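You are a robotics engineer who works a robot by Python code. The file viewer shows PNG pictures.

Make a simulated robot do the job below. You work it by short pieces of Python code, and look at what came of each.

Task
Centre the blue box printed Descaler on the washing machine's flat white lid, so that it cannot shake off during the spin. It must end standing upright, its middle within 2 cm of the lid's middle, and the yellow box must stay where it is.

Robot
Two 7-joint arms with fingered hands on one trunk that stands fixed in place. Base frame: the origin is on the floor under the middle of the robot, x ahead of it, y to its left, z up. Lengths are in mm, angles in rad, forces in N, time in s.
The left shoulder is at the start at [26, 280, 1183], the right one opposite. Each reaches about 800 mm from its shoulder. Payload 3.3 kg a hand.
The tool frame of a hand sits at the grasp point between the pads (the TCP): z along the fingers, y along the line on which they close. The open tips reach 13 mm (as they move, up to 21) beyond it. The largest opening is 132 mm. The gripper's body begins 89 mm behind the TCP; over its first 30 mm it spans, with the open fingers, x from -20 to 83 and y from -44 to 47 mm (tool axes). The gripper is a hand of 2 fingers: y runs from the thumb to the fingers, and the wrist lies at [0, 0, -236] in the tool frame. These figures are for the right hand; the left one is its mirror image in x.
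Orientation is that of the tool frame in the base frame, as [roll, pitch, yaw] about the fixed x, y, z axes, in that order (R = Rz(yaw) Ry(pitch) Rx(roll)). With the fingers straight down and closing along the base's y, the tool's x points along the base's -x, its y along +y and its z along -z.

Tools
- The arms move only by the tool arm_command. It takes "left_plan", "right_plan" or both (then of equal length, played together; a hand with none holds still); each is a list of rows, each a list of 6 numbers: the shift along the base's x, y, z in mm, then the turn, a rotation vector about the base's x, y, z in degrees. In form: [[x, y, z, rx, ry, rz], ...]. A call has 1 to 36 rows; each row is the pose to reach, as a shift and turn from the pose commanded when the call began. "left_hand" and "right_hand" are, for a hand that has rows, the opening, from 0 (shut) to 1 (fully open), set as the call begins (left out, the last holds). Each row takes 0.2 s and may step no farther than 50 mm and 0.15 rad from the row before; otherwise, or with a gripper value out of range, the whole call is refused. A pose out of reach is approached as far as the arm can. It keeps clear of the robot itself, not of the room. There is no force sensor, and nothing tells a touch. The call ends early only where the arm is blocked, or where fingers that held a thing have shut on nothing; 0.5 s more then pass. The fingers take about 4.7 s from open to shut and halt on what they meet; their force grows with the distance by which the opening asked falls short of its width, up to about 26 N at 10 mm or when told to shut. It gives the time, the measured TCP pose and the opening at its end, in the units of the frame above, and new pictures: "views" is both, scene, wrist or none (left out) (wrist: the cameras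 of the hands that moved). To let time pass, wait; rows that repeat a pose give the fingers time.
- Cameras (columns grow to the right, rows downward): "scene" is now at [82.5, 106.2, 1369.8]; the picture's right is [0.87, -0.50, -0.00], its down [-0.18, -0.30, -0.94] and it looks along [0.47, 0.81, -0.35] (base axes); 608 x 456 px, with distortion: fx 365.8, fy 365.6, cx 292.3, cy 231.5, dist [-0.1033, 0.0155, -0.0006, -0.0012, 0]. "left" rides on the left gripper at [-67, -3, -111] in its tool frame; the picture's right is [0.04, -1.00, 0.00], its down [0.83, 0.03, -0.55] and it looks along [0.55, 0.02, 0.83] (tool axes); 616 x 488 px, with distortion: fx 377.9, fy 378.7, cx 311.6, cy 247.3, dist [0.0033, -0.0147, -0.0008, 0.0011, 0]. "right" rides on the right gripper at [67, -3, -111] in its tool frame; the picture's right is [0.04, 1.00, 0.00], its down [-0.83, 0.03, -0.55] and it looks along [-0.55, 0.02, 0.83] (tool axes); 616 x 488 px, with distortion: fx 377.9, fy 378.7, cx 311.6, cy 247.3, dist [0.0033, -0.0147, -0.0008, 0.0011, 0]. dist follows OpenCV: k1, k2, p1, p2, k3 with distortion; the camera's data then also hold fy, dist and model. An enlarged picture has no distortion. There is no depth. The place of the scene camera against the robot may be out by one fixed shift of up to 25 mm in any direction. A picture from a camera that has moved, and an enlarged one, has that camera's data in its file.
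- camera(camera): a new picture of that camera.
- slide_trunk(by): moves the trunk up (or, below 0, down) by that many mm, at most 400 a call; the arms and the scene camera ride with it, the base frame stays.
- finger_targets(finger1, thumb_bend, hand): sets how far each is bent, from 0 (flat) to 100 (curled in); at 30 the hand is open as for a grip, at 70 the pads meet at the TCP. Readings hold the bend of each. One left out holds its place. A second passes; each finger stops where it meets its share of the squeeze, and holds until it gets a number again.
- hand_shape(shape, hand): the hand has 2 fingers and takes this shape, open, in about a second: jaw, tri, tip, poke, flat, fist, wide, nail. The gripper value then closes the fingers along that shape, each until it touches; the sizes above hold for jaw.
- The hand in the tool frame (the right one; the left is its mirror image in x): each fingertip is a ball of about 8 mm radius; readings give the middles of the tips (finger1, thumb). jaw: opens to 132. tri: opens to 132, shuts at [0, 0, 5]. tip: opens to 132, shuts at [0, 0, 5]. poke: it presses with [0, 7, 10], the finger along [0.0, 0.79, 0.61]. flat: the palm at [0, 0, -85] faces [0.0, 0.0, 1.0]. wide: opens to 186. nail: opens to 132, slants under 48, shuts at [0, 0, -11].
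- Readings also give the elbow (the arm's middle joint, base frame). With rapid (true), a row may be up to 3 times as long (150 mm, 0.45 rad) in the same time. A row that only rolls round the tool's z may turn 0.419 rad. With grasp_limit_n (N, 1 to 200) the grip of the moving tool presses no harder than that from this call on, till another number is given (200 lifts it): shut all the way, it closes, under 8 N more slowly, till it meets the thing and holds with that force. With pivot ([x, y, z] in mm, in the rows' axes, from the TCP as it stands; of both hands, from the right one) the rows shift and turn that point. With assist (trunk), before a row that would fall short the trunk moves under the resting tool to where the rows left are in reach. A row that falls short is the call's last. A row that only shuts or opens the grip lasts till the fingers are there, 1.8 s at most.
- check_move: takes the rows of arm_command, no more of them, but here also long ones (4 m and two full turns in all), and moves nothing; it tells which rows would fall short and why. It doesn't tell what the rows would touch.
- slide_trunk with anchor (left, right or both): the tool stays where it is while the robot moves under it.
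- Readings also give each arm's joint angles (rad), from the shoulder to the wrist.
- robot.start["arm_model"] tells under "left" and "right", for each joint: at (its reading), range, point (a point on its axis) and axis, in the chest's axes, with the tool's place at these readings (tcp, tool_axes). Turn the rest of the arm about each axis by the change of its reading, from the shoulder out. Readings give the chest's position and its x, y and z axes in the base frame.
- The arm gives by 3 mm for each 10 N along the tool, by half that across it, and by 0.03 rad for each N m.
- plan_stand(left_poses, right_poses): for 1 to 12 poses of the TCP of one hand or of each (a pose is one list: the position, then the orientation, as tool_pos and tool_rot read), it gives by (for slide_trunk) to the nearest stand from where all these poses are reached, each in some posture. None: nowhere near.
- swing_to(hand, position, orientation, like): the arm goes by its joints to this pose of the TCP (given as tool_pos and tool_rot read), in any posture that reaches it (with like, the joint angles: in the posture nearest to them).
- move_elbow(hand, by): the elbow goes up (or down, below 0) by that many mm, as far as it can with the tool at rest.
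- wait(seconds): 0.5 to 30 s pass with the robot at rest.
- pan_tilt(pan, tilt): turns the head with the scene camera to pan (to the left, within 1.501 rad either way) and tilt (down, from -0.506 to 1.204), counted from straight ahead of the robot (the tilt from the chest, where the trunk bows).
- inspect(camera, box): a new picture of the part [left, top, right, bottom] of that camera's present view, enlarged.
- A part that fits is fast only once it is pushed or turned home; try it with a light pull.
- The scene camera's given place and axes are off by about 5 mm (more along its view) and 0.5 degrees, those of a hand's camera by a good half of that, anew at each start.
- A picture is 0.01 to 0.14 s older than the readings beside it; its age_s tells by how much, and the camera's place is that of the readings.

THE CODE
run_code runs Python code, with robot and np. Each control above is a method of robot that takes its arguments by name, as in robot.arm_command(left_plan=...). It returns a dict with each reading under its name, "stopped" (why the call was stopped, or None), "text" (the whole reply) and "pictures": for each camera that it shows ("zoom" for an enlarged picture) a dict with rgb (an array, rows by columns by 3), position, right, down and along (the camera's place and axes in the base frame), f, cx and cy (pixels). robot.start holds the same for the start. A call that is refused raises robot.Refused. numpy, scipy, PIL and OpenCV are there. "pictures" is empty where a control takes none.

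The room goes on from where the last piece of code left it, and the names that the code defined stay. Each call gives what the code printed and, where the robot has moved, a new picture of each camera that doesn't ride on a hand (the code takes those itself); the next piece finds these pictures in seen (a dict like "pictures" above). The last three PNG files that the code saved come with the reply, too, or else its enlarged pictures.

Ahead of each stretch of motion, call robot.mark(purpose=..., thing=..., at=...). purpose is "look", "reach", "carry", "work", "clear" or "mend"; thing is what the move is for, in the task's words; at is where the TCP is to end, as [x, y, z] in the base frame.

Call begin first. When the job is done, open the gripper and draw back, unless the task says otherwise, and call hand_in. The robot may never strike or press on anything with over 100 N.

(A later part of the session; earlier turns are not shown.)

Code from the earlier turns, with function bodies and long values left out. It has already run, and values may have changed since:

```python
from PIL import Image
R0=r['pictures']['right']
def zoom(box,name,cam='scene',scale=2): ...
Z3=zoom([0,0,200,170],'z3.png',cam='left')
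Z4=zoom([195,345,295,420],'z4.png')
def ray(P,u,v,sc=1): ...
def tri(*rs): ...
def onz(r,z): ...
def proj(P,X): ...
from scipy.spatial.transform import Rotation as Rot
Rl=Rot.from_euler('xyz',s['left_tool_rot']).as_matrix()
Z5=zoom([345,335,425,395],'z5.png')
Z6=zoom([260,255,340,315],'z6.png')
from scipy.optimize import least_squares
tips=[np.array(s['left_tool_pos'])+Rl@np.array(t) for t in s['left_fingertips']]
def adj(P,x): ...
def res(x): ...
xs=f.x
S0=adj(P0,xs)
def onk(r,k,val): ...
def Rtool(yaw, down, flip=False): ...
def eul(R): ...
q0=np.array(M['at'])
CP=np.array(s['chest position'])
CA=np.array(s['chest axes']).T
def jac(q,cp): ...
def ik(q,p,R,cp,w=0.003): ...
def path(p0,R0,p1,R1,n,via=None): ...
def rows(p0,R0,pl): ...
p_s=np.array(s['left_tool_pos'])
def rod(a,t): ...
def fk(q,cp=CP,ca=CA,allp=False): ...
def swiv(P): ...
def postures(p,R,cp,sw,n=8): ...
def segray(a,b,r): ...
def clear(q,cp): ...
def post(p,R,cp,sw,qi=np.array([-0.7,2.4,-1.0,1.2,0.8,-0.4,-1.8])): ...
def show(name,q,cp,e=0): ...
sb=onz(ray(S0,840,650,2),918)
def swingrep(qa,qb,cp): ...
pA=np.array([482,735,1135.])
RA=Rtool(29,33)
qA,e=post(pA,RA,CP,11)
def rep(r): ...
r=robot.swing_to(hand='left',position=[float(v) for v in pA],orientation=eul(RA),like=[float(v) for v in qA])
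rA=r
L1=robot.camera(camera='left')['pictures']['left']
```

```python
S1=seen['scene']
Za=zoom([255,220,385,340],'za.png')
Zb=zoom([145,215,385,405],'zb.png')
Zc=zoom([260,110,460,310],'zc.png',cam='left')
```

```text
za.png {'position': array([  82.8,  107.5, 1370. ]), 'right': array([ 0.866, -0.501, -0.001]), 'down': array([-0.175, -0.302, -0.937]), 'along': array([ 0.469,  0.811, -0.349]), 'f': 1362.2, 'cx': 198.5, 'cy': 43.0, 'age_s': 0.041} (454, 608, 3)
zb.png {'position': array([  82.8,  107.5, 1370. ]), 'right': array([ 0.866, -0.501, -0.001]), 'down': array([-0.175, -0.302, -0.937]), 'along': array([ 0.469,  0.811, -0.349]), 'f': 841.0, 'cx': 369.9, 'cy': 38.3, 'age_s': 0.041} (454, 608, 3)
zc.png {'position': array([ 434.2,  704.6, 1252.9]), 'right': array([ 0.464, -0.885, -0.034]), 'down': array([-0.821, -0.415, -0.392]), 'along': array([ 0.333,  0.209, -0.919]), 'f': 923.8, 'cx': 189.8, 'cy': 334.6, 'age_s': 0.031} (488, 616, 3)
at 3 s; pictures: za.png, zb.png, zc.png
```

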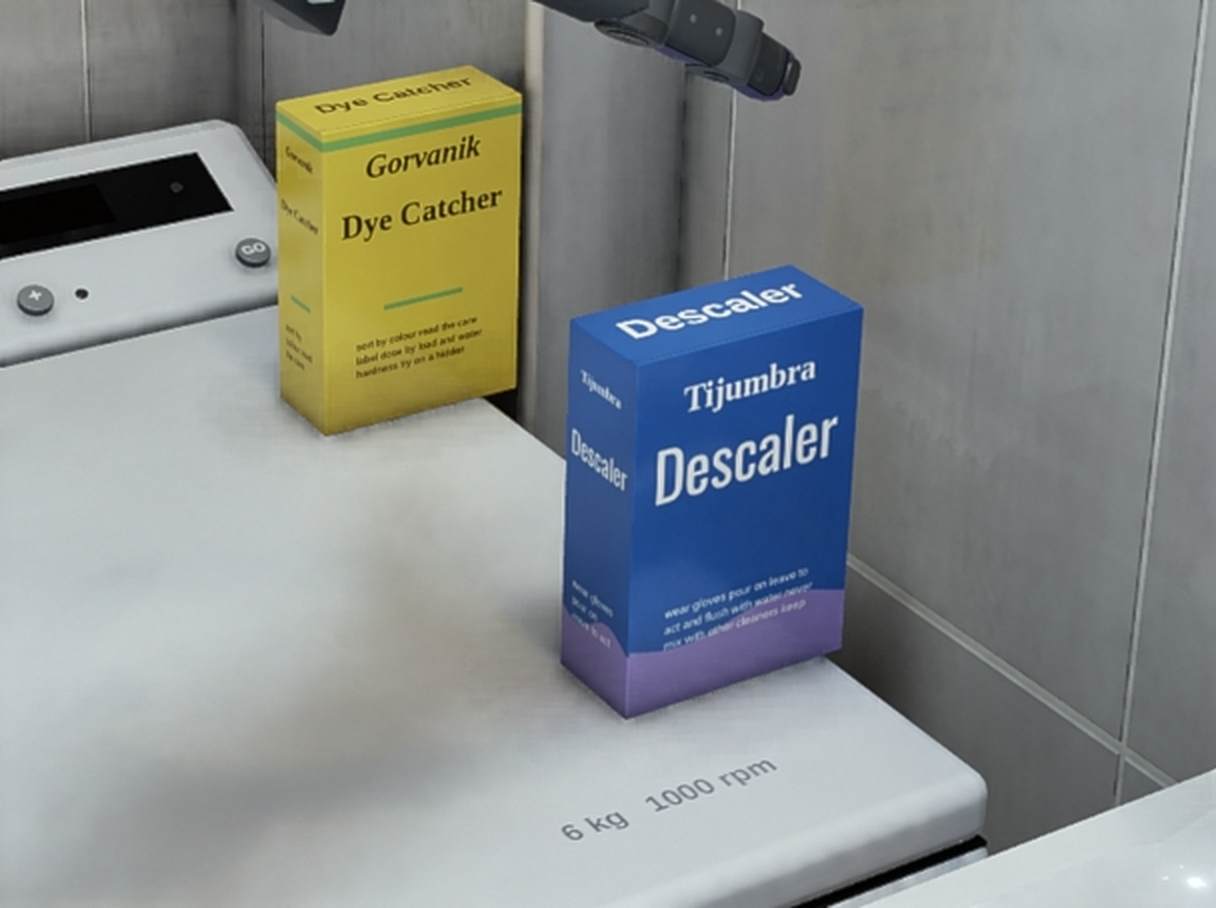

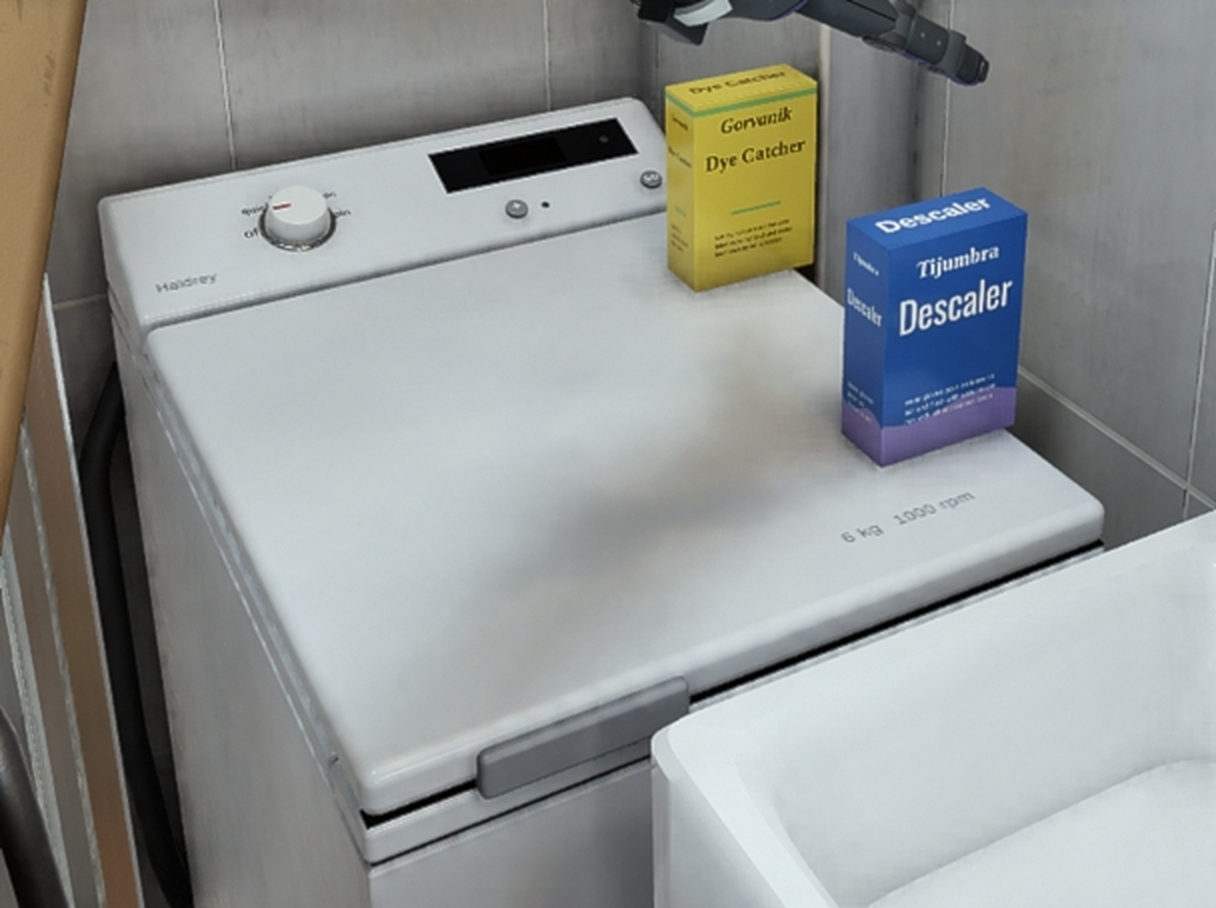

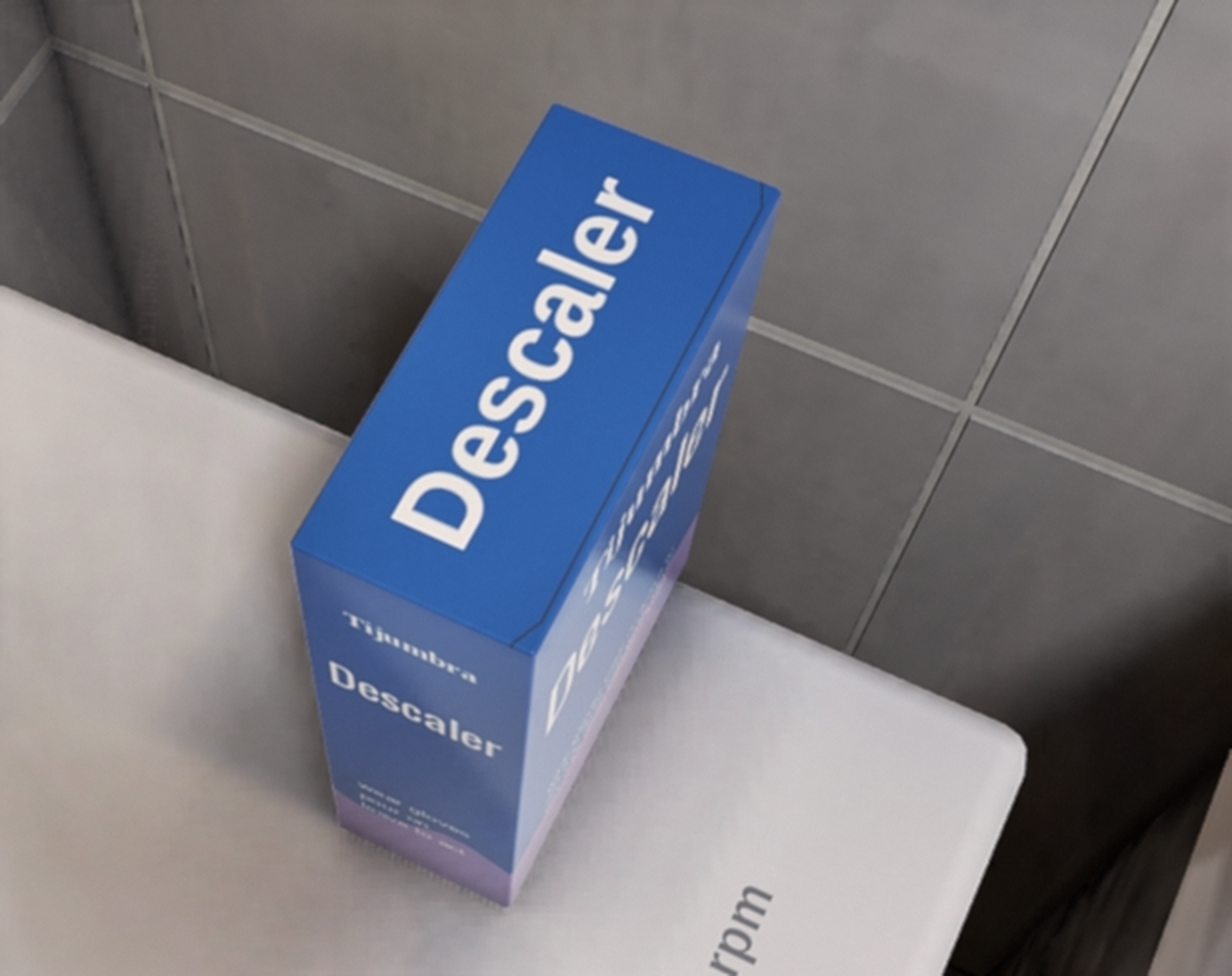

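```python
def adjh(P,x):
    # error fixed in the camera's own frame
    B=np.stack([P['right'],P['down'],P['along']],1);return adj(P,np.r_[B@x[:3],B@x[3:]])
obs=dict(
 tNL=[('s',Za,569,319),('h',Zc,291,546)],tNR=[('s',Za,636,364),('h',Zc,533,654)],
 tFL=[('s',Za,791,265),('h',Zc,555,103)],tFR=[('s',Za,863,306),('h',Zc,782,190)],
 bNL=[('s',Za,561,663),('h',Zc,339,825)],bNR=[('s',Za,626,718),('h',Zc,510,907)],
 yNL=[('s',Za,276,102),('h',L1,133,213)],yNR=[('s',Za,322,135),('h',L1,206,250)],yFL=[('s',Za,471,65),('h',L1,261,79)],yFR=[('s',Za,522,95),('h',L1,329,103)],yb=[('s',Za,327,435),('h',L1,324,401)],
 dot=[('s',Za,82,294),('h',L1,71,346)],disp1=[('s',Za,198,153),('h',L1,64,172)],disp2=[('s',Za,232,210),('h',L1,125,211)],
 tile=[('s',Za,1123,750),('h',Zc,967,410)],six=[('s',Za,572,833),('h',L1,714,723)],
 c1=[('s',Z4,246,548),('h',Z3,298,826)],c2=[('s',Z4,257,638),('h',Z3,354,789)])
def getr(o,x): return ray(adj(o[1],x[:6]) if o[0]=='s' else adjh(o[1],x[6:]),o[2],o[3],2)
def tri2(rs_):
    A=np.zeros((3,3));b=np.zeros(3)
    for o,d in rs_:
        Mx=np.eye(3)-np.outer(d,d);A+=Mx;b+=Mx@o
    return np.linalg.solve(A,b)
def res2(x,ret=False):
    o=[];X={}
    for Xt,(Z,u,v) in zip(tips,[(Z6,594,672),(Z5,612,592)]):
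        a,d=ray(adj(Z,x[:6]),u,v,2); o+=list(np.cross(Xt-a,d)/1.5)
    for k,v in obs.items():
        rr=[getr(i,x) for i in v];X[k]=tri2(rr)
        for a,d in rr:o+=list(np.cross(X[k]-a,d)/0.8)
    o+=list((X['tNL']-X['bNL'])[:2])+list((X['tNR']-X['bNR'])[:2])
    zz=np.array([X[k][2] for k in('bNL','bNR','yb','six')]);o+=list(zz-zz.mean())
    o+=list(x[:3]/14)+list(x[3:6]/0.006)+list(x[6:9]/2.5)+list(x[9:]/0.005)
    return X if ret else np.array(o)
f=least_squares(res2,np.r_[xs,np.zeros(6)],x_scale=[1]*3+[.001]*3+[1]*3+[.001]*3);xx=f.x;print(xx,np.abs(f.fun).max())
X=res2(xx,True)
for k in X:print(k,X[k].round(1))
zl=np.mean([X[k][2] for k in('bNL','bNR','yb','six')]);print('lid z',zl)
bc=np.mean([X[k] for k in('tNL','tNR','tFL','tFR')],0);print('box top centre',bc)
Zb_=adj(Zb,xx[:6]);L1_=adjh(L1,xx[6:])
print('back',[onz(ray(Zb_,u,v,2),zl-1) for u,v in[(160,327),(400,273),(660,214)]],[onz(ray(L1_,u,v,2),zl-2) for u,v in[(190,295),(5,503)]])
print('right',[onz(ray(Zb_,u,v,2),zl-1) for u,v in[(820,290),(1090,492)]],[onz(ray(L1_,u,v,2),zl-4) for u,v in[(440,325),(870,513)]])
print('front',[onz(ray(L1_,u,v,2),zl-8) for u,v in[(884,550),(712,970)]])
print('left',[onz(ray(adjh(Z3,xx[6:]),u,v,2),zl-6) for u,v in[(10,873),(190,866)]],[onz(ray(Zb_,u,v,2),zl-6) for u,v in[(148,340),(357,780)]])
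```

```text
[ 4.732  3.633 15.304  0.006 -0.003  0.006  0.178  0.638  1.066  0.     0.     0.005] 1.0931437005228344
tNL [ 532.2  779.3 1013. ]
tNR [ 532.1  740.7 1013.3]
tFL [ 621.9  779.4 1012.3]
tFR [ 621.2  740.  1013. ]
bNL [532.1 779.4 884.8]
bNR [532.  739.9 885.5]
yNL [ 542.1 1003.6 1013.6]
yNR [ 539.7  960.7 1014.6]
yFL [ 630.9 1004.2 1013.1]
yFR [ 632.5  967.3 1011.6]
yb [542.9 967.  884.3]
dot [ 502.7 1115.   896.4]
disp1 [ 589.7 1178.8  923.4]
disp2 [ 589.2 1142.1  907.9]
tile [715.8 697.5 836.9]
six [483.4 697.4 884.4]
c1 [223.8 661.4 856.1]
c2 [224.5 661.9 835.4]
lid z 884.7734617066466
box top centre [ 576.864  759.859 1012.888]
back [array([ 233.6, 1092.1,  883.8]), array([ 386.9, 1089.3,  883.8]), array([ 578. , 1086.5,  883.8])] [array([ 566.9, 1088.8,  882.8]), array([ 411.4, 1090.8,  882.8])]
right [array([614.2, 930.9, 883.8]), array([614.4, 669.2, 883.8])] [array([617.3, 937.7, 880.8]), array([617. , 669.3, 880.8])]
front [array([602.7, 655.4, 876.8]), array([392.3, 655.6, 876.8])]
left [array([223.8, 704.2, 878.8]), array([223.6, 669.2, 878.8])] [array([ 225.1, 1088.5,  878.8]), array([222.7, 665.6, 878.8])]
at 3 s; pictures: none, as the robot has not moved
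```

```python
LID=np.array([420.5,873,885])
qn=np.array(rA['left_joint angles'])
for dz,gy,gd in [(-150,12,14),(-160,10,12),(-150,14,18)]:
    print(dz,gy,gd)
    cp=CP+[0,0,dz];q=qn.copy()
    pB=pA+[0,0,dz];pG=np.array([570,759,978.]);RG=Rtool(gy,gd);RP=Rtool(45,gd)
    pP=np.array([415.5,868,978.])
    seq=[('app',path(pB,RA,pG,RG,8)),('lift',path(pG,RG,pG+[-5,0,25],RG,2)),('carry',path(pG+[-5,0,25],RG,pP+[0,0,20],RP,8)),('down',path(pP+[0,0,20],RP,pP,RP,2)),('ret',path(pP,RP,pP+[-45,-45,100],Rtool(45,25),6))]
    for n,pl in seq:
        for i,(p,R) in enumerate(pl):
            q,e=ik(q,p,R,cp)
            if i%2==1:show(n+str(p.round()),q,cp,e)
```

```text
-150 12 14
app[500. 740. 984.] [-0.34  2.35 -0.57  1.34  0.18  0.08 -2.09] err 0.0 sw 24 elb [ 118.  499. 1205.] clr (158, 103) mar 0.21
app[526. 747. 982.] [-0.45  2.24 -0.49  1.2   0.31  0.08 -2.16] err 0.0 sw 28 elb [ 127.  518. 1173.] clr (151, 94) mar 0.32
app[552. 754. 979.] [-0.66  2.14 -0.32  0.97  0.46  0.13 -2.2 ] err 0.0 sw 34 elb [ 141.  532. 1130.] clr (153, 95) mar 0.43
app[570. 759. 978.] [-0.95  2.08 -0.08  0.71  0.57  0.2  -2.17] err 0.1 sw 41 elb [ 158.  537. 1087.] clr (163, 106) mar 0.2
lift[ 565.  759. 1003.] [-0.82  2.09 -0.16  0.75  0.55  0.23 -2.17] err 0.0 sw 41 elb [ 151.  536. 1105.] clr (158, 100) mar 0.33
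carry[ 535.  781. 1002.] [-0.59  2.11 -0.37  0.96  0.47  0.09 -2.21] err 0.0 sw 35 elb [ 128.  537. 1131.] clr (140, 82) mar 0.46
carry[ 490.  814. 1000.] [-0.39  2.14 -0.57  1.14  0.36 -0.08 -2.2 ] err 0.0 sw 31 elb [ 106.  535. 1154.] clr (124, 66) mar 0.43
carry[446. 846. 999.] [-0.28  2.17 -0.69  1.25  0.25 -0.21 -2.15] err 0.0 sw 28 elb [  92.  532. 1168.] clr (115, 57) mar 0.4
carry[416. 868. 998.] [-0.24  2.18 -0.73  1.28  0.17 -0.28 -2.11] err 0.0 sw 27 elb [  86.  531. 1173.] clr (112, 54) mar 0.38
down[416. 868. 978.] [-0.27  2.14 -0.72  1.28  0.19 -0.31 -2.13] err 0.0 sw 27 elb [  88.  536. 1163.] clr (110, 52) mar 0.42
ret[ 402.  855. 1008.] [-0.15  2.26 -0.8   1.37  0.13 -0.23 -2.08] err 0.0 sw 25 elb [  76.  519. 1196.] clr (112, 54) mar 0.3
ret[ 384.  836. 1048.] [-0.05  2.41 -0.86  1.43  0.06 -0.07 -2.02] err 0.0 sw 23 elb [  61.  492. 1232.] clr (117, 59) mar 0.16
ret[ 370.  823. 1078.] [-0.    2.5  -0.87  1.44  0.02  0.07 -1.99] err 0.0 sw 22 elb [  51.  473. 1252.] clr (121, 63) mar 0.07
-160 10 12
app[500. 740. 976.] [-0.34  2.35 -0.58  1.34  0.19  0.08 -2.1 ] err 0.0 sw 24 elb [ 117.  500. 1195.] clr (156, 101) mar 0.22
app[526. 747. 976.] [-0.44  2.23 -0.49  1.19  0.33  0.09 -2.18] err 0.0 sw 29 elb [ 123.  520. 1161.] clr (147, 90) mar 0.34
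app[552. 754. 977.] [-0.67  2.11 -0.3   0.93  0.49  0.16 -2.21] err 0.0 sw 36 elb [ 138.  535. 1114.] clr (149, 91) mar 0.46
app[570. 759. 978.] [-1.03  2.05  0.03  0.62  0.62  0.27 -2.18] err 0.1 sw 49 elb [ 157.  539. 1065.] clr (160, 104) mar 0.12
lift[ 565.  759. 1003.] [-0.89  2.06 -0.07  0.66  0.59  0.29 -2.18] err 0.0 sw 47 elb [ 150.  539. 1083.] clr (155, 98) mar 0.27
carry[ 535.  781. 1002.] [-0.59  2.08 -0.35  0.93  0.5   0.11 -2.24] err 0.0 sw 39 elb [ 125.  541. 1115.] clr (135, 77) mar 0.49
carry[ 490.  814. 1000.] [-0.36  2.12 -0.57  1.14  0.39 -0.08 -2.24] err 0.0 sw 34 elb [ 101.  538. 1142.] clr (118, 61) mar 0.45
carry[446. 846. 999.] [-0.25  2.16 -0.69  1.25  0.27 -0.23 -2.19] err 0.0 sw 30 elb [  87.  534. 1157.] clr (111, 53) mar 0.41
carry[416. 868. 998.] [-0.21  2.17 -0.74  1.29  0.18 -0.31 -2.14] err 0.0 sw 28 elb [  81.  532. 1164.] clr (108, 50) mar 0.39
down[416. 868. 978.] [-0.24  2.14 -0.73  1.3   0.2  -0.34 -2.16] err 0.0 sw 29 elb [  83.  537. 1153.] clr (106, 48) mar 0.43
ret[ 402.  855. 1008.] [-0.13  2.26 -0.8   1.38  0.13 -0.24 -2.1 ] err 0.0 sw 27 elb [  71.  519. 1187.] clr (109, 51) mar 0.31
ret[ 384.  836. 1048.] [-0.03  2.41 -0.84  1.43  0.04 -0.06 -2.03] err 0.0 sw 25 elb [  57.  492. 1224.] clr (115, 57) mar 0.16
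ret[ 370.  823. 1078.] [ 0.01  2.5  -0.85  1.42 -0.01  0.1  -1.99] err 0.0 sw 23 elb [  49.  472. 1244.] clr (121, 63) mar 0.06
-150 14 18
app[500. 740. 984.] [-0.35  2.36 -0.57  1.33  0.16  0.09 -2.08] err 0.0 sw 23 elb [ 121.  497. 1207.] clr (161, 106) mar 0.2
app[526. 747. 982.] [-0.46  2.27 -0.49  1.19  0.27  0.11 -2.13] err 0.0 sw 26 elb [ 131.  513. 1178.] clr (158, 101) mar 0.3
app[552. 754. 979.] [-0.65  2.18 -0.34  0.98  0.39  0.16 -2.16] err 0.0 sw 31 elb [ 146.  526. 1140.] clr (161, 103) mar 0.39
app[570. 759. 978.] [-0.87  2.13 -0.17  0.76  0.49  0.22 -2.14] err 0.0 sw 36 elb [ 160.  531. 1105.] clr (168, 111) mar 0.29
lift[ 565.  759. 1003.] [-0.76  2.14 -0.23  0.79  0.46  0.26 -2.14] err 0.0 sw 36 elb [ 154.  529. 1121.] clr (164, 107) mar 0.39
carry[ 535.  781. 1002.] [-0.57  2.16 -0.4   0.97  0.39  0.13 -2.16] err 0.0 sw 32 elb [ 133.  530. 1143.] clr (148, 90) mar 0.41
carry[ 490.  814. 1000.] [-0.4   2.18 -0.56  1.13  0.29 -0.01 -2.15] err 0.0 sw 29 elb [ 112.  529. 1163.] clr (133, 75) mar 0.39
carry[446. 846. 999.] [-0.3   2.2  -0.67  1.22  0.19 -0.12 -2.11] err 0.0 sw 26 elb [  97.  527. 1175.] clr (123, 65) mar 0.36
carry[416. 868. 998.] [-0.26  2.21 -0.72  1.25  0.12 -0.17 -2.06] err 0.0 sw 25 elb [  91.  526. 1180.] clr (118, 60) mar 0.35
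down[416. 868. 978.] [-0.28  2.18 -0.71  1.25  0.14 -0.21 -2.08] err 0.0 sw 25 elb [  93.  531. 1170.] clr (116, 58) mar 0.39
ret[ 402.  855. 1008.] [-0.17  2.28 -0.79  1.34  0.1  -0.15 -2.05] err 0.0 sw 24 elb [  80.  515. 1200.] clr (117, 59) mar 0.29
ret[ 384.  836. 1048.] [-0.06  2.41 -0.85  1.41  0.05 -0.03 -2.01] err 0.0 sw 23 elb [  63.  491. 1233.] clr (119, 61) mar 0.15
ret[ 370.  823. 1078.] [-0.01  2.5  -0.87  1.44  0.02  0.07 -1.99] err 0.0 sw 22 elb [  52.  473. 1252.] clr (121, 63) mar 0.07
at 3 s; pictures: none, as the robot has not moved
```

```python
pG=np.array([571.,759,978]);GD=16;RG=Rtool(12,GD)
robot.mark(purpose='reach',thing='blue box printed Descaler',at=pG.tolist())
r=robot.slide_trunk(by=-150);rep(r)
def cur(r): return np.array(r['left_tool_pos']),Rot.from_euler('xyz',r['left_tool_rot']).as_matrix()
pB,RB=cur(r)
pl=path(pB,RB,pG,RG,9,via=[515,749,980])
c=robot.check_move(left_plan=rows(pB,RB,pl));print(c['text'])
L2=robot.camera(camera='left')['pictures']['left'];Image.fromarray(L2['rgb']).resize((1232,976),Image.LANCZOS).save('l2.png')
if r['stopped'] is None and np.linalg.norm(pB-(pA+[0,0,-150]))<8 and 'every row' in c['text']:
    r=robot.arm_command(left_plan=rows(pB,RB,pl),left_hand=0.7,views='wrist');rep(r);rG=r
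    L3=r['pictures']['left'];Image.fromarray(L3['rgb']).resize((1232,976),Image.LANCZOS).save('l3.png')
```

```text
stopped None t 5.3 pos [480.2, 735.7, 986.2] rot [3.14, 0.988, -2.639] gap 131.8 elbow [103.3, 492.9, 1222.3] chest [  23.9    3.4 1032.1] right [282.9, 19.6, 972.8]
now [-0.1   2.38 -0.59  1.48 -0.01  0.1  -2.13] err 0 sw 30 elb [  90.  493. 1228.] clr (141, 93) mar 0.18
every row is in reach
left fingertips at the last pose, as now bent (base frame): [[562.0, 832.0, 975.0], [593.0, 686.0, 976.0]]
stopped None t 7.9 pos [572.1, 758.1, 977.3] rot [3.141, 1.293, -2.93] gap 91.2 elbow [152.1, 539.6, 1105.4] chest [  24.4    3.8 1032.1] right [282.7, 20.4, 971.2]
now [-0.66  2.04 -0.13  0.87  0.45  0.23 -2.33] err 0 sw 47 elb [ 145.  543. 1114.] clr (149, 92) mar 0.49
at 8 s; pictures: scene, l2.png, l3.png
```

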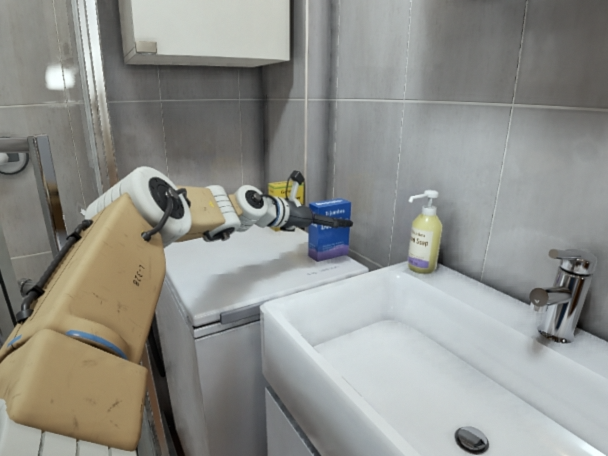

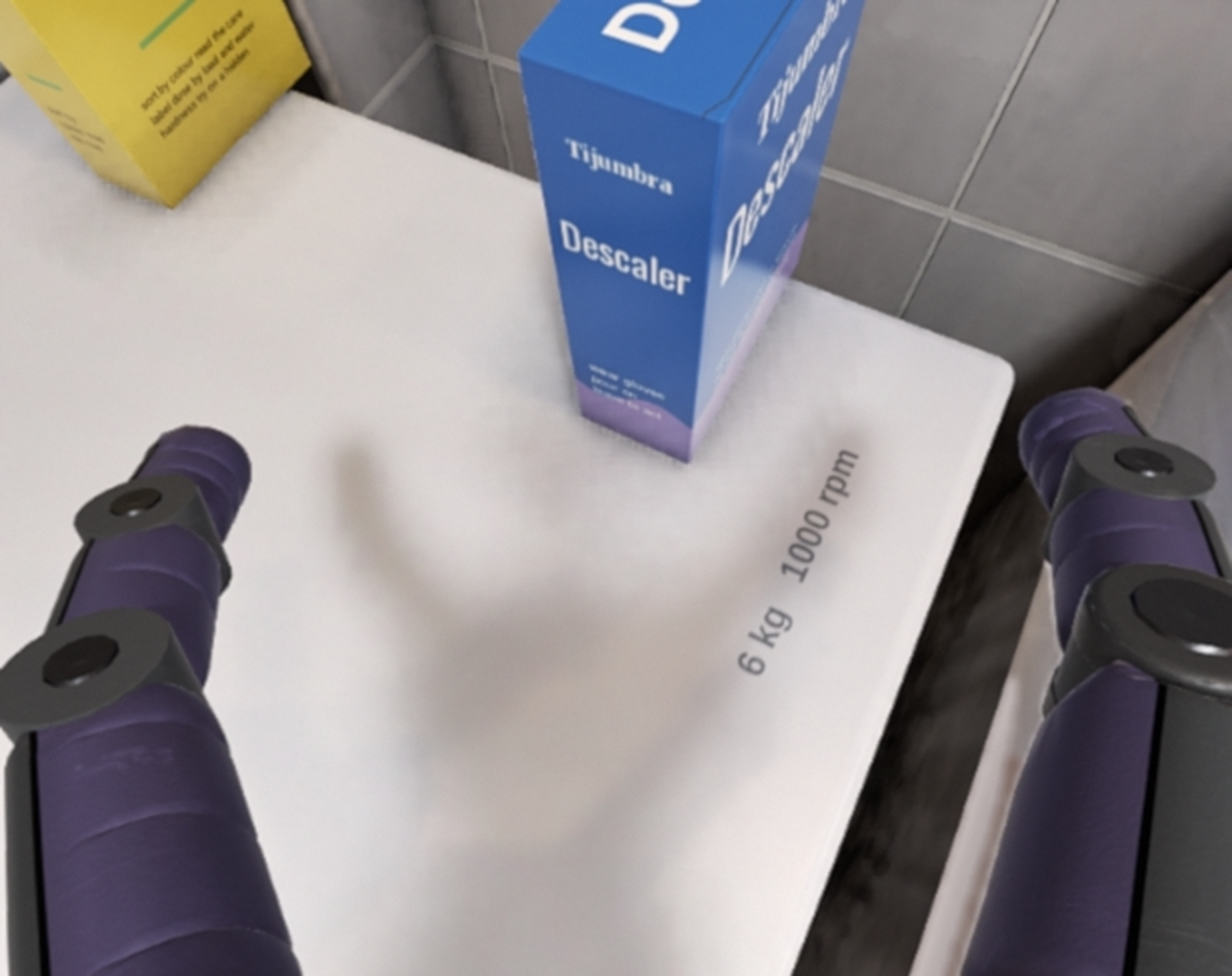

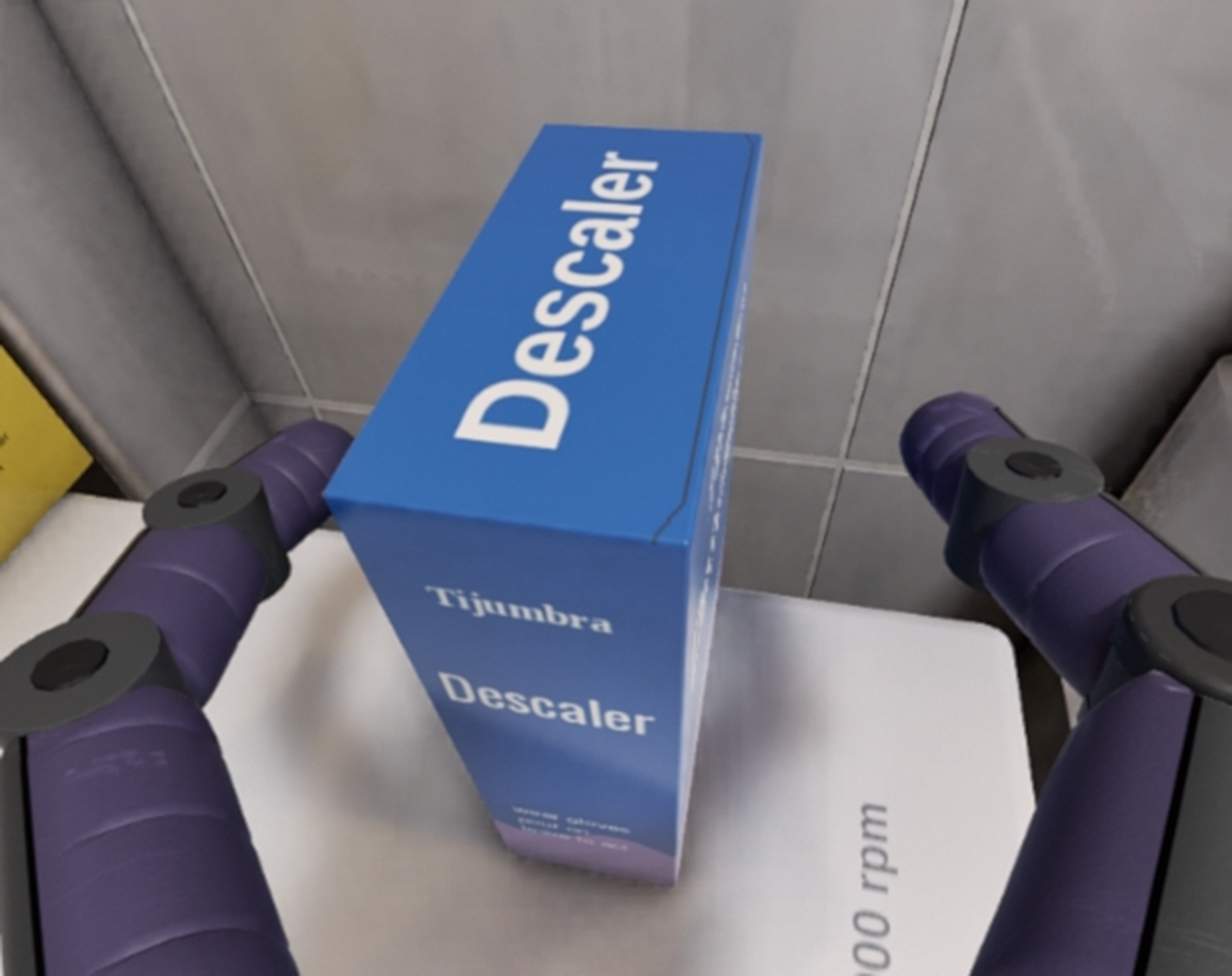

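```python
print(rG['left_fingertips'],rG['chest axes'],rG['left_bend'])
L3_=adjh(L3,xx[6:]);L2_=adjh(L2,xx[6:]);Zc_=adjh(Zc,xx[6:])
print(tri(ray(L3_,323,496,2),ray(L2_,519,53,2),ray(Zc_,291,546,2)),tri(ray(L3_,690,546,2),ray(L2_,722,122,2),ray(Zc_,533,654,2)))
print(tri(ray(L3_,544,124,2),ray(Zc_,555,103,2)),tri(ray(L3_,763,133,2),ray(Zc_,782,190,2)))
print(tri(ray(L3_,676,885,2),ray(L2_,689,463,2),ray(Zc_,510,907,2)))
cp=np.array(rG['chest position']);CA[:]=np.array(rG['chest axes']).T
qG=np.array(rG['left_joint angles']);print(fk(qG,cp)[0],rG['left_tool_pos']);show('now',qG,cp)
S2=seen['scene'];S2_=adj(S2,xx[:6])
for y in (560,590,620):print('handle top',onk(ray(S2_,40,137),1,y))
for yaw in (4,6,8,12):
    q,e=ik(qG,np.array([565,759,978.]),Rtool(yaw,GD),cp);show(f'g{yaw}',q,cp,e)
for yaw in (45,55,65):
  for sw in (-20,0,20):
    q,e=post(LID+[0,0,93]-12*Rtool(yaw,0)[:,2],Rtool(yaw,GD),cp,sw);show(f'p{yaw}',q,cp,e)
Zd=zoom([0,100,240,340],'zd.png')
```

```text
[[-0.9, 54.0, 6.0], [1.0, -53.9, 4.3]] [[0.9949, -0.0003, -0.1006], [0.0, 1.0, -0.0032], [0.1006, 0.0032, 0.9949]] [42.0, 43.0]
(array([ 531.6,  780.1, 1012.4]), [0.7, 0.3, 1.0]) (array([ 532.6,  741.7, 1011. ]), [0.7, 0.8, 1.0])
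(array([ 623.2,  780.7, 1010.4]), [0.7, 0.7]) (array([ 623.6,  741. , 1010.2]), [0.6, 0.6])
(array([531.2, 741.1, 885.7]), [0.7, 0.7, 1.4])
[569.913 757.521 979.509] [572.1, 758.1, 977.3]
now [-0.66  2.04 -0.13  0.87  0.45  0.23 -2.33] err 0 sw 44 elb [ 150.  543. 1104.] clr (153, 96) mar 0.49
handle top [  66.3  560.  1203.1]
handle top [  63.4  590.  1201.1]
handle top [  60.5  620.  1199. ]
g4 [-1.02  1.95  0.37  0.54  0.47  0.6  -2.42] err 0.4 sw 65 elb [ 160.  548. 1058.] clr (157, 103) mar 0.13
g6 [-0.9   1.97  0.15  0.63  0.52  0.48 -2.35] err 0.2 sw 56 elb [ 156.  548. 1071.] clr (154, 99) mar 0.26
g8 [-0.79  1.99 -0.    0.72  0.52  0.39 -2.33] err 0.1 sw 50 elb [ 152.  547. 1084.] clr (152, 96) mar 0.36
g12 [-0.64  2.03 -0.15  0.88  0.45  0.24 -2.34] err 0.0 sw 44 elb [ 147.  545. 1105.] clr (149, 92) mar 0.51
p45 [-0.68  2.47 -1.17  1.31  0.58 -0.49 -1.45] err 0.0 sw -20 elb [ 197.  484. 1174.] clr (144, 143) mar 0.1
p45 [-0.44  2.36 -1.    1.33  0.44 -0.38 -1.74] err 0.0 sw 0 elb [ 152.  504. 1186.] clr (134, 109) mar 0.2
p45 [-0.19  2.23 -0.86  1.35  0.26 -0.3  -2.03] err 0.0 sw 20 elb [ 105.  525. 1180.] clr (124, 69) mar 0.34
p55 [-0.67  2.57 -1.01  1.4   0.23 -0.46 -1.32] err 0.0 sw -19 elb [ 213.  461. 1187.] clr (197, 176) mar 0.0
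p55 [-0.46  2.43 -0.83  1.41  0.09 -0.43 -1.61] err 0.0 sw 0 elb [ 167.  487. 1197.] clr (188, 139) mar 0.13
p55 [-0.25  2.27 -0.67  1.41 -0.07 -0.43 -1.9 ] err 0.0 sw 20 elb [ 121.  516. 1187.] clr (148, 91) mar 0.29
p65 [-0.64  2.57 -0.76  1.39 -0.18 -0.38 -1.27] err 0.0 sw -12 elb [ 213.  457. 1190.] clr (239, 195) mar 0.0
p65 [-0.53  2.47 -0.63  1.38 -0.28 -0.41 -1.45] err 0.0 sw 0 elb [ 187.  477. 1193.] clr (223, 165) mar 0.1
p65 [-0.37  2.28 -0.43  1.37 -0.42 -0.48 -1.75] err 0.0 sw 20 elb [ 146.  510. 1181.] clr (171, 113) mar 0.28
zd.png {'position': array([ 104.7,  107.7, 1218.5]), 'right': array([ 0.866, -0.501, -0.001]), 'down': array([-0.176, -0.302, -0.937]), 'along': array([ 0.469,  0.811, -0.35 ]), 'f': 639.4, 'cx': 626.3, 'cy': 248.9, 'age_s': 0.05} (454, 608, 3)
at 8 s; pictures: zd.png
```

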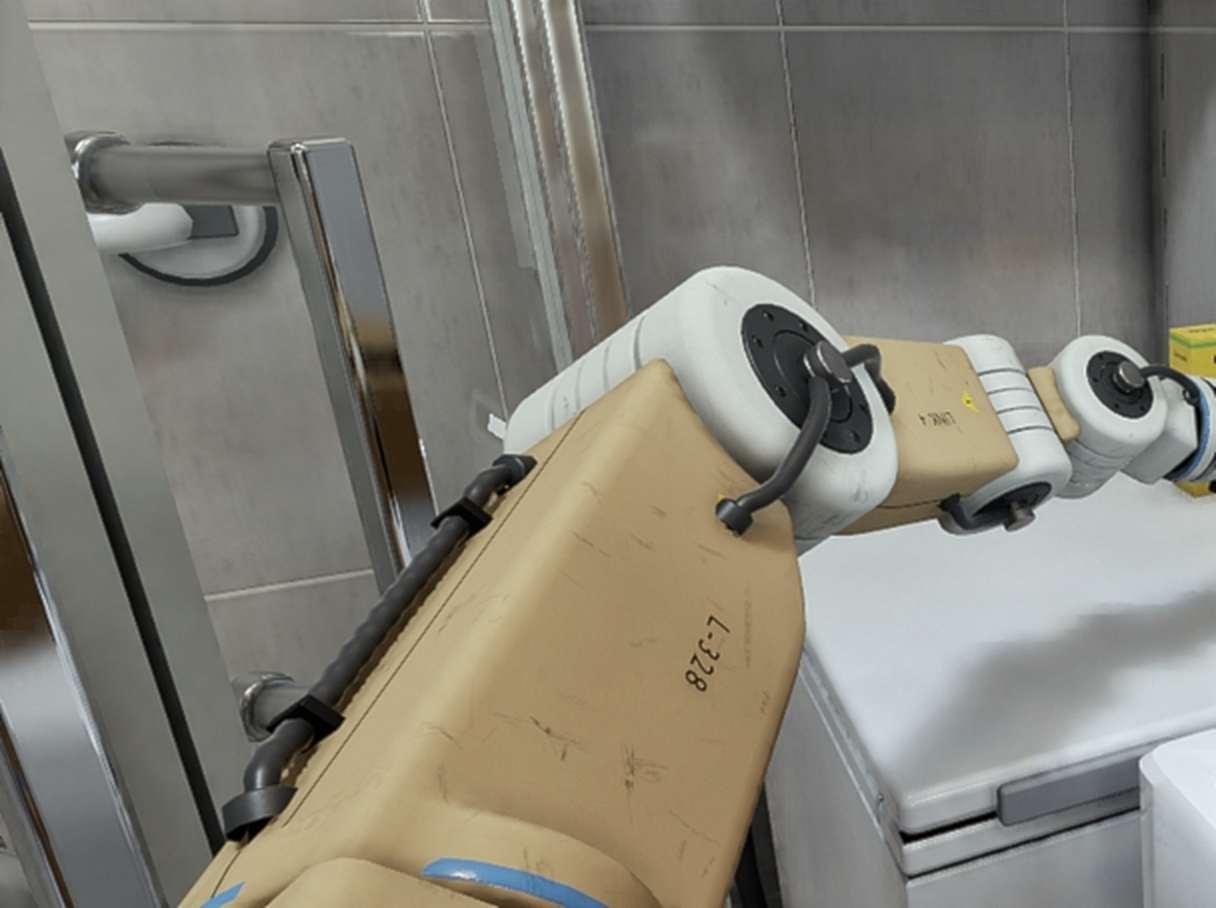

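```python
p1,R1=cur(rG);pG=np.array([572.,760,977.5]);RG=Rtool(7,GD)
robot.mark(purpose='reach',thing='blue box printed Descaler',at=pG.tolist())
rw=rows(p1,R1,path(p1,R1,pG,RG,3))
r=robot.arm_command(left_plan=rw+[rw[-1]]*8,left_hand=0,grasp_limit_n=20,views='wrist');rep(r);rC=r
print(r['left_fingertips'],r['left_bend'])
L4=r['pictures']['left'];Image.fromarray(L4['rgb']).resize((1232,976),Image.LANCZOS).save('l4.png')
Ze=zoom([250,170,390,280],'ze.png')
```

```text
stopped None t 11.3 pos [572.3, 758.9, 978.5] rot [-3.138, 1.295, -3.016] gap 39.6 elbow [158.4, 543.6, 1072.8] chest [  24.4    3.8 1032.1] right [282.6, 20.3, 971.2]
now [-0.9   2.    0.09  0.62  0.56  0.43 -2.28] err 0 sw 54 elb [ 161.  546. 1074.] clr (160, 105) mar 0.25
[[0.4, 7.1, 5.7], [0.3, -53.4, 5.1]] [70.0, 45.0]
ze.png {'position': array([ 104.7,  107.7, 1218.5]), 'right': array([ 0.866, -0.501, -0.001]), 'down': array([-0.176, -0.302, -0.937]), 'along': array([ 0.469,  0.811, -0.35 ]), 'f': 1494.6, 'cx': 188.8, 'cy': 253.8, 'age_s': 0.021} (454, 608, 3)
at 11 s; pictures: scene, l4.png, ze.png
```

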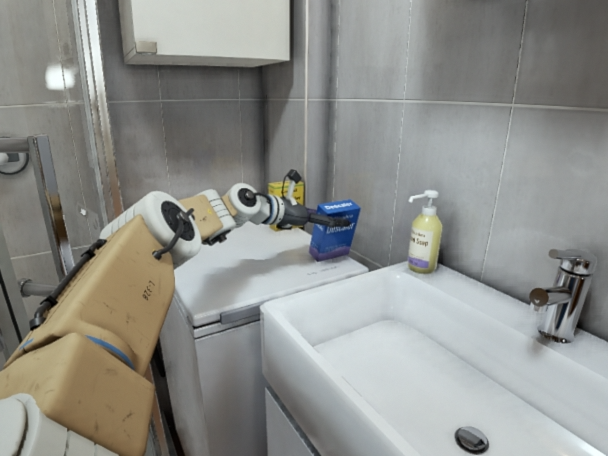

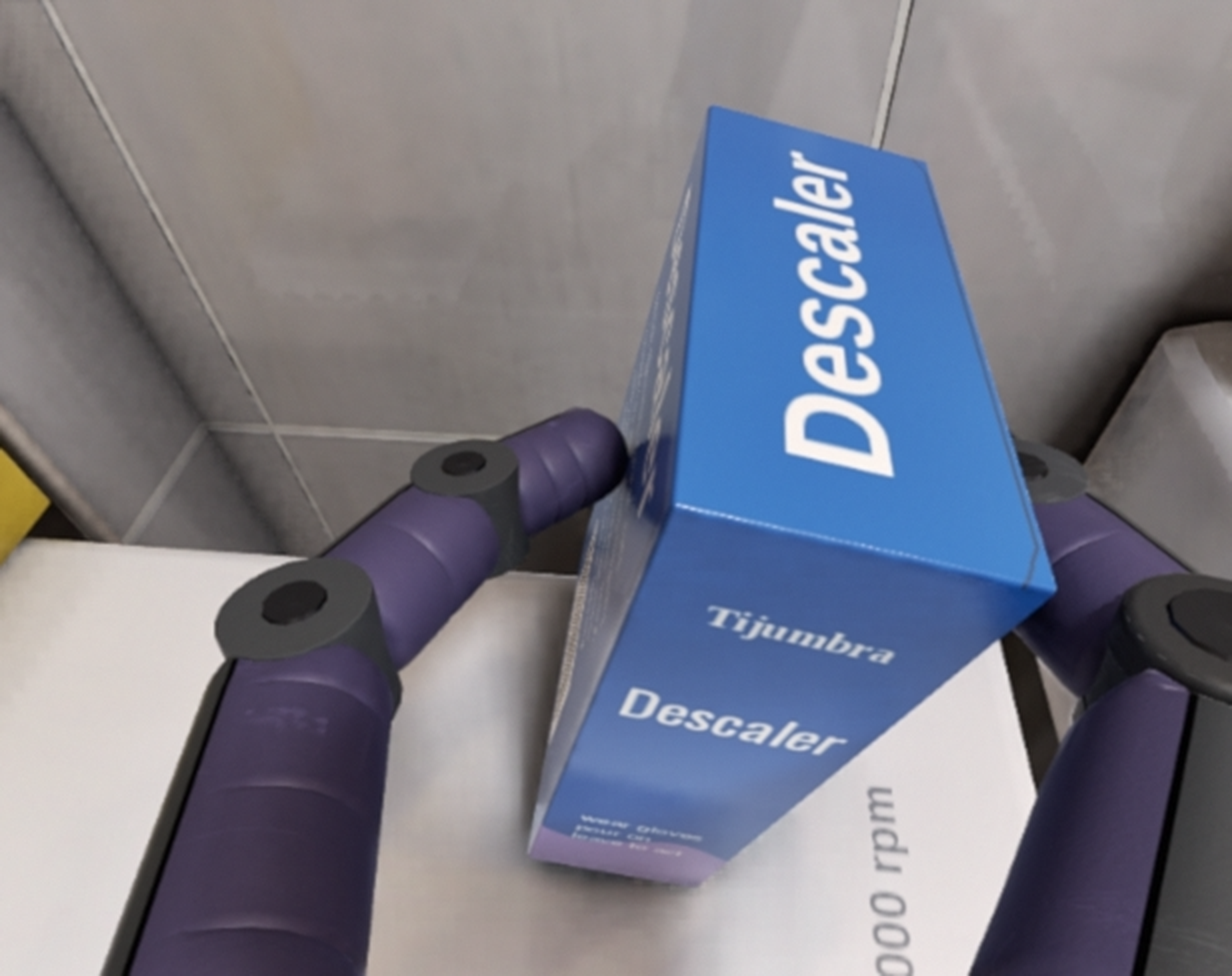

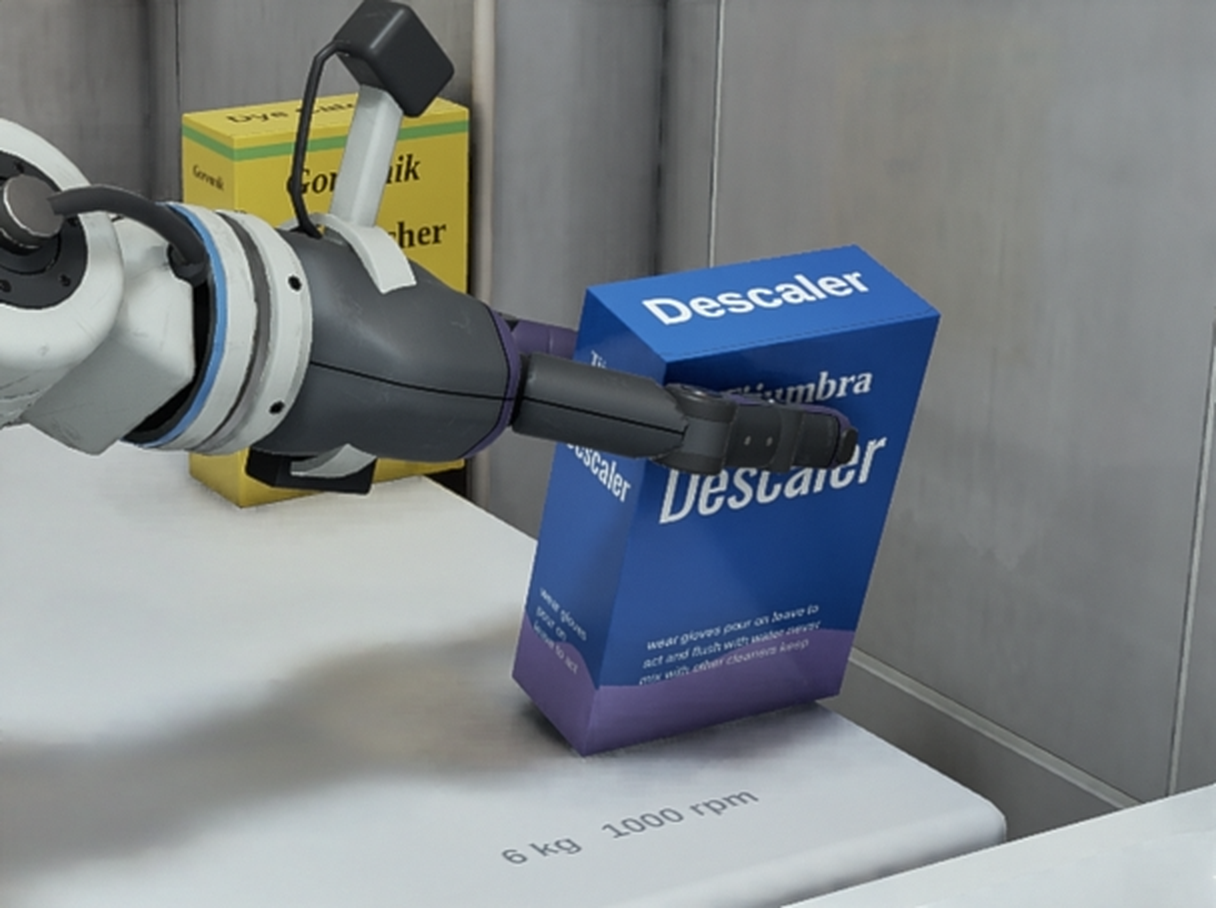

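```python
print(rC['text'])
DIM=np.array([90.5,39.3,126.5])
def corner(n): return DIM/2*np.array([-1 if n[1]=='N' else 1, 1 if n[2]=='L' else -1, 1 if n[0]=='t' else -1])
def fitbox(ob,x0):
    def f(x):
        R=Rot.from_euler('xyz',x[3:]).as_matrix();o=[]
        for n,Pc,u,v,w in ob:
            a,d=ray(Pc,u,v,2);o+=list(w*np.cross(x[:3]+R@corner(n)-a,d))
        return o
    r=least_squares(f,x0,x_scale=[1,1,1,.01,.01,.01]);print('box',r.x[:3].round(1),np.degrees(r.x[3:]).round(1),'res',np.abs(r.fun).max().round(2));return r.x[:3],Rot.from_euler('xyz',r.x[3:]).as_matrix()
L4_=adjh(L4,xx[6:]);Ze_=adj(Ze,xx[:6])
fitbox([('tNL',L3_,323,496,1),('tNR',L3_,690,546,1),('tFL',L3_,544,124,1),('tFR',L3_,763,133,1),('bNR',L3_,676,885,1),('bNL',L3_,511,853,1)],[577,750,950,0,0,0])
hb=[('tNL',L4_,674,505,1),('tNR',L4_,1056,592,1),('tFL',L4_,710,105,1),('tFR',L4_,926,160,1),('bNL',L4_,527,855,1),('bNR',L4_,698,886,1)]
c,Rb=fitbox(hb,[577,750,950,0.2,0,0])
fitbox([('tNL',Ze_,586,288,1),('tNR',Ze_,667,363,1),('tFL',Ze_,856,244,1),('tFR',Ze_,941,316,1),('bNL',Ze_,512,676,1),('bNR',Ze_,583,756,1),('bFR',Ze_,838,695,1)]+hb,[577,750,950,0.2,0,0])
p1,R1=cur(rC)
for t in rC['left_fingertips']: print('tip in box frame',Rb.T@(p1+R1@t-c))
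r=robot.camera(camera='left');print(r['text'])
Image.fromarray(r['pictures']['left']['rgb']).resize((1232,976),Image.LANCZOS).save('l5.png')
Zf=zoom([315,200,365,240],'zf.png')
```

```text
time: 11.3
left_tool_pos: [572.3, 758.9, 978.5]
left_tool_rot: [-3.138, 1.295, -3.016]
left_finger_gap: 39.6
left_shape: jaw
left_bend: [70.0, 45.0]
left_fingertips: [[0.4, 7.1, 5.7], [0.3, -53.4, 5.1]]
left_joint angles: [-0.901, 2.0, 0.093, 0.625, 0.557, 0.433, -2.285]
left_elbow: [158.4, 543.6, 1072.8]
right_tool_pos: [282.6, 20.3, 971.2]
right_tool_rot: [-3.141, 0.0, -3.14]
right_finger_gap: 131.9
right_shape: jaw
right_bend: [30.0, 30.0]
right_fingertips: [[0.4, 73.7, 4.0], [0.4, -74.0, 4.5]]
right_joint angles: [2.546, -0.213, -1.574, 1.445, -1.463, 0.873, 1.705]
right_elbow: [218.8, -193.1, 1247.8]
left joints allow a turn about the tool's z of: [1.047, -6.109]
trunk travel left (down, up): [-315.0, 446.0]
chest position: [24.4, 3.8, 1032.1]
chest axes: [[0.9949, -0.0003, -0.1006], [0.0, 1.0, -0.0032], [0.1006, 0.0032, 0.9949]]
head pan, tilt: [1.047, 0.353]
box [576.3 761.1 948. ] [-0.2  0.3 -0. ] res 0.31
box [576.3 744.1 950.2] [14.3  0.3 -0.4] res 0.31
box [578.3 743.6 949.5] [14.6  0.6 -0. ] res 1.49
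tip in box frame [ 0.179 28.264 19.952]
tip in box frame [  7.378 -29.857  35.142]
taken
zf.png {'position': array([ 104.7,  107.7, 1218.5]), 'right': array([ 0.866, -0.501, -0.001]), 'down': array([-0.176, -0.302, -0.937]), 'along': array([ 0.469,  0.811, -0.35 ]), 'f': 4131.5, 'cx': -236.7, 'cy': 357.8, 'age_s': 0.021} (454, 608, 3)
at 11 s; pictures: l5.png, zf.png
```

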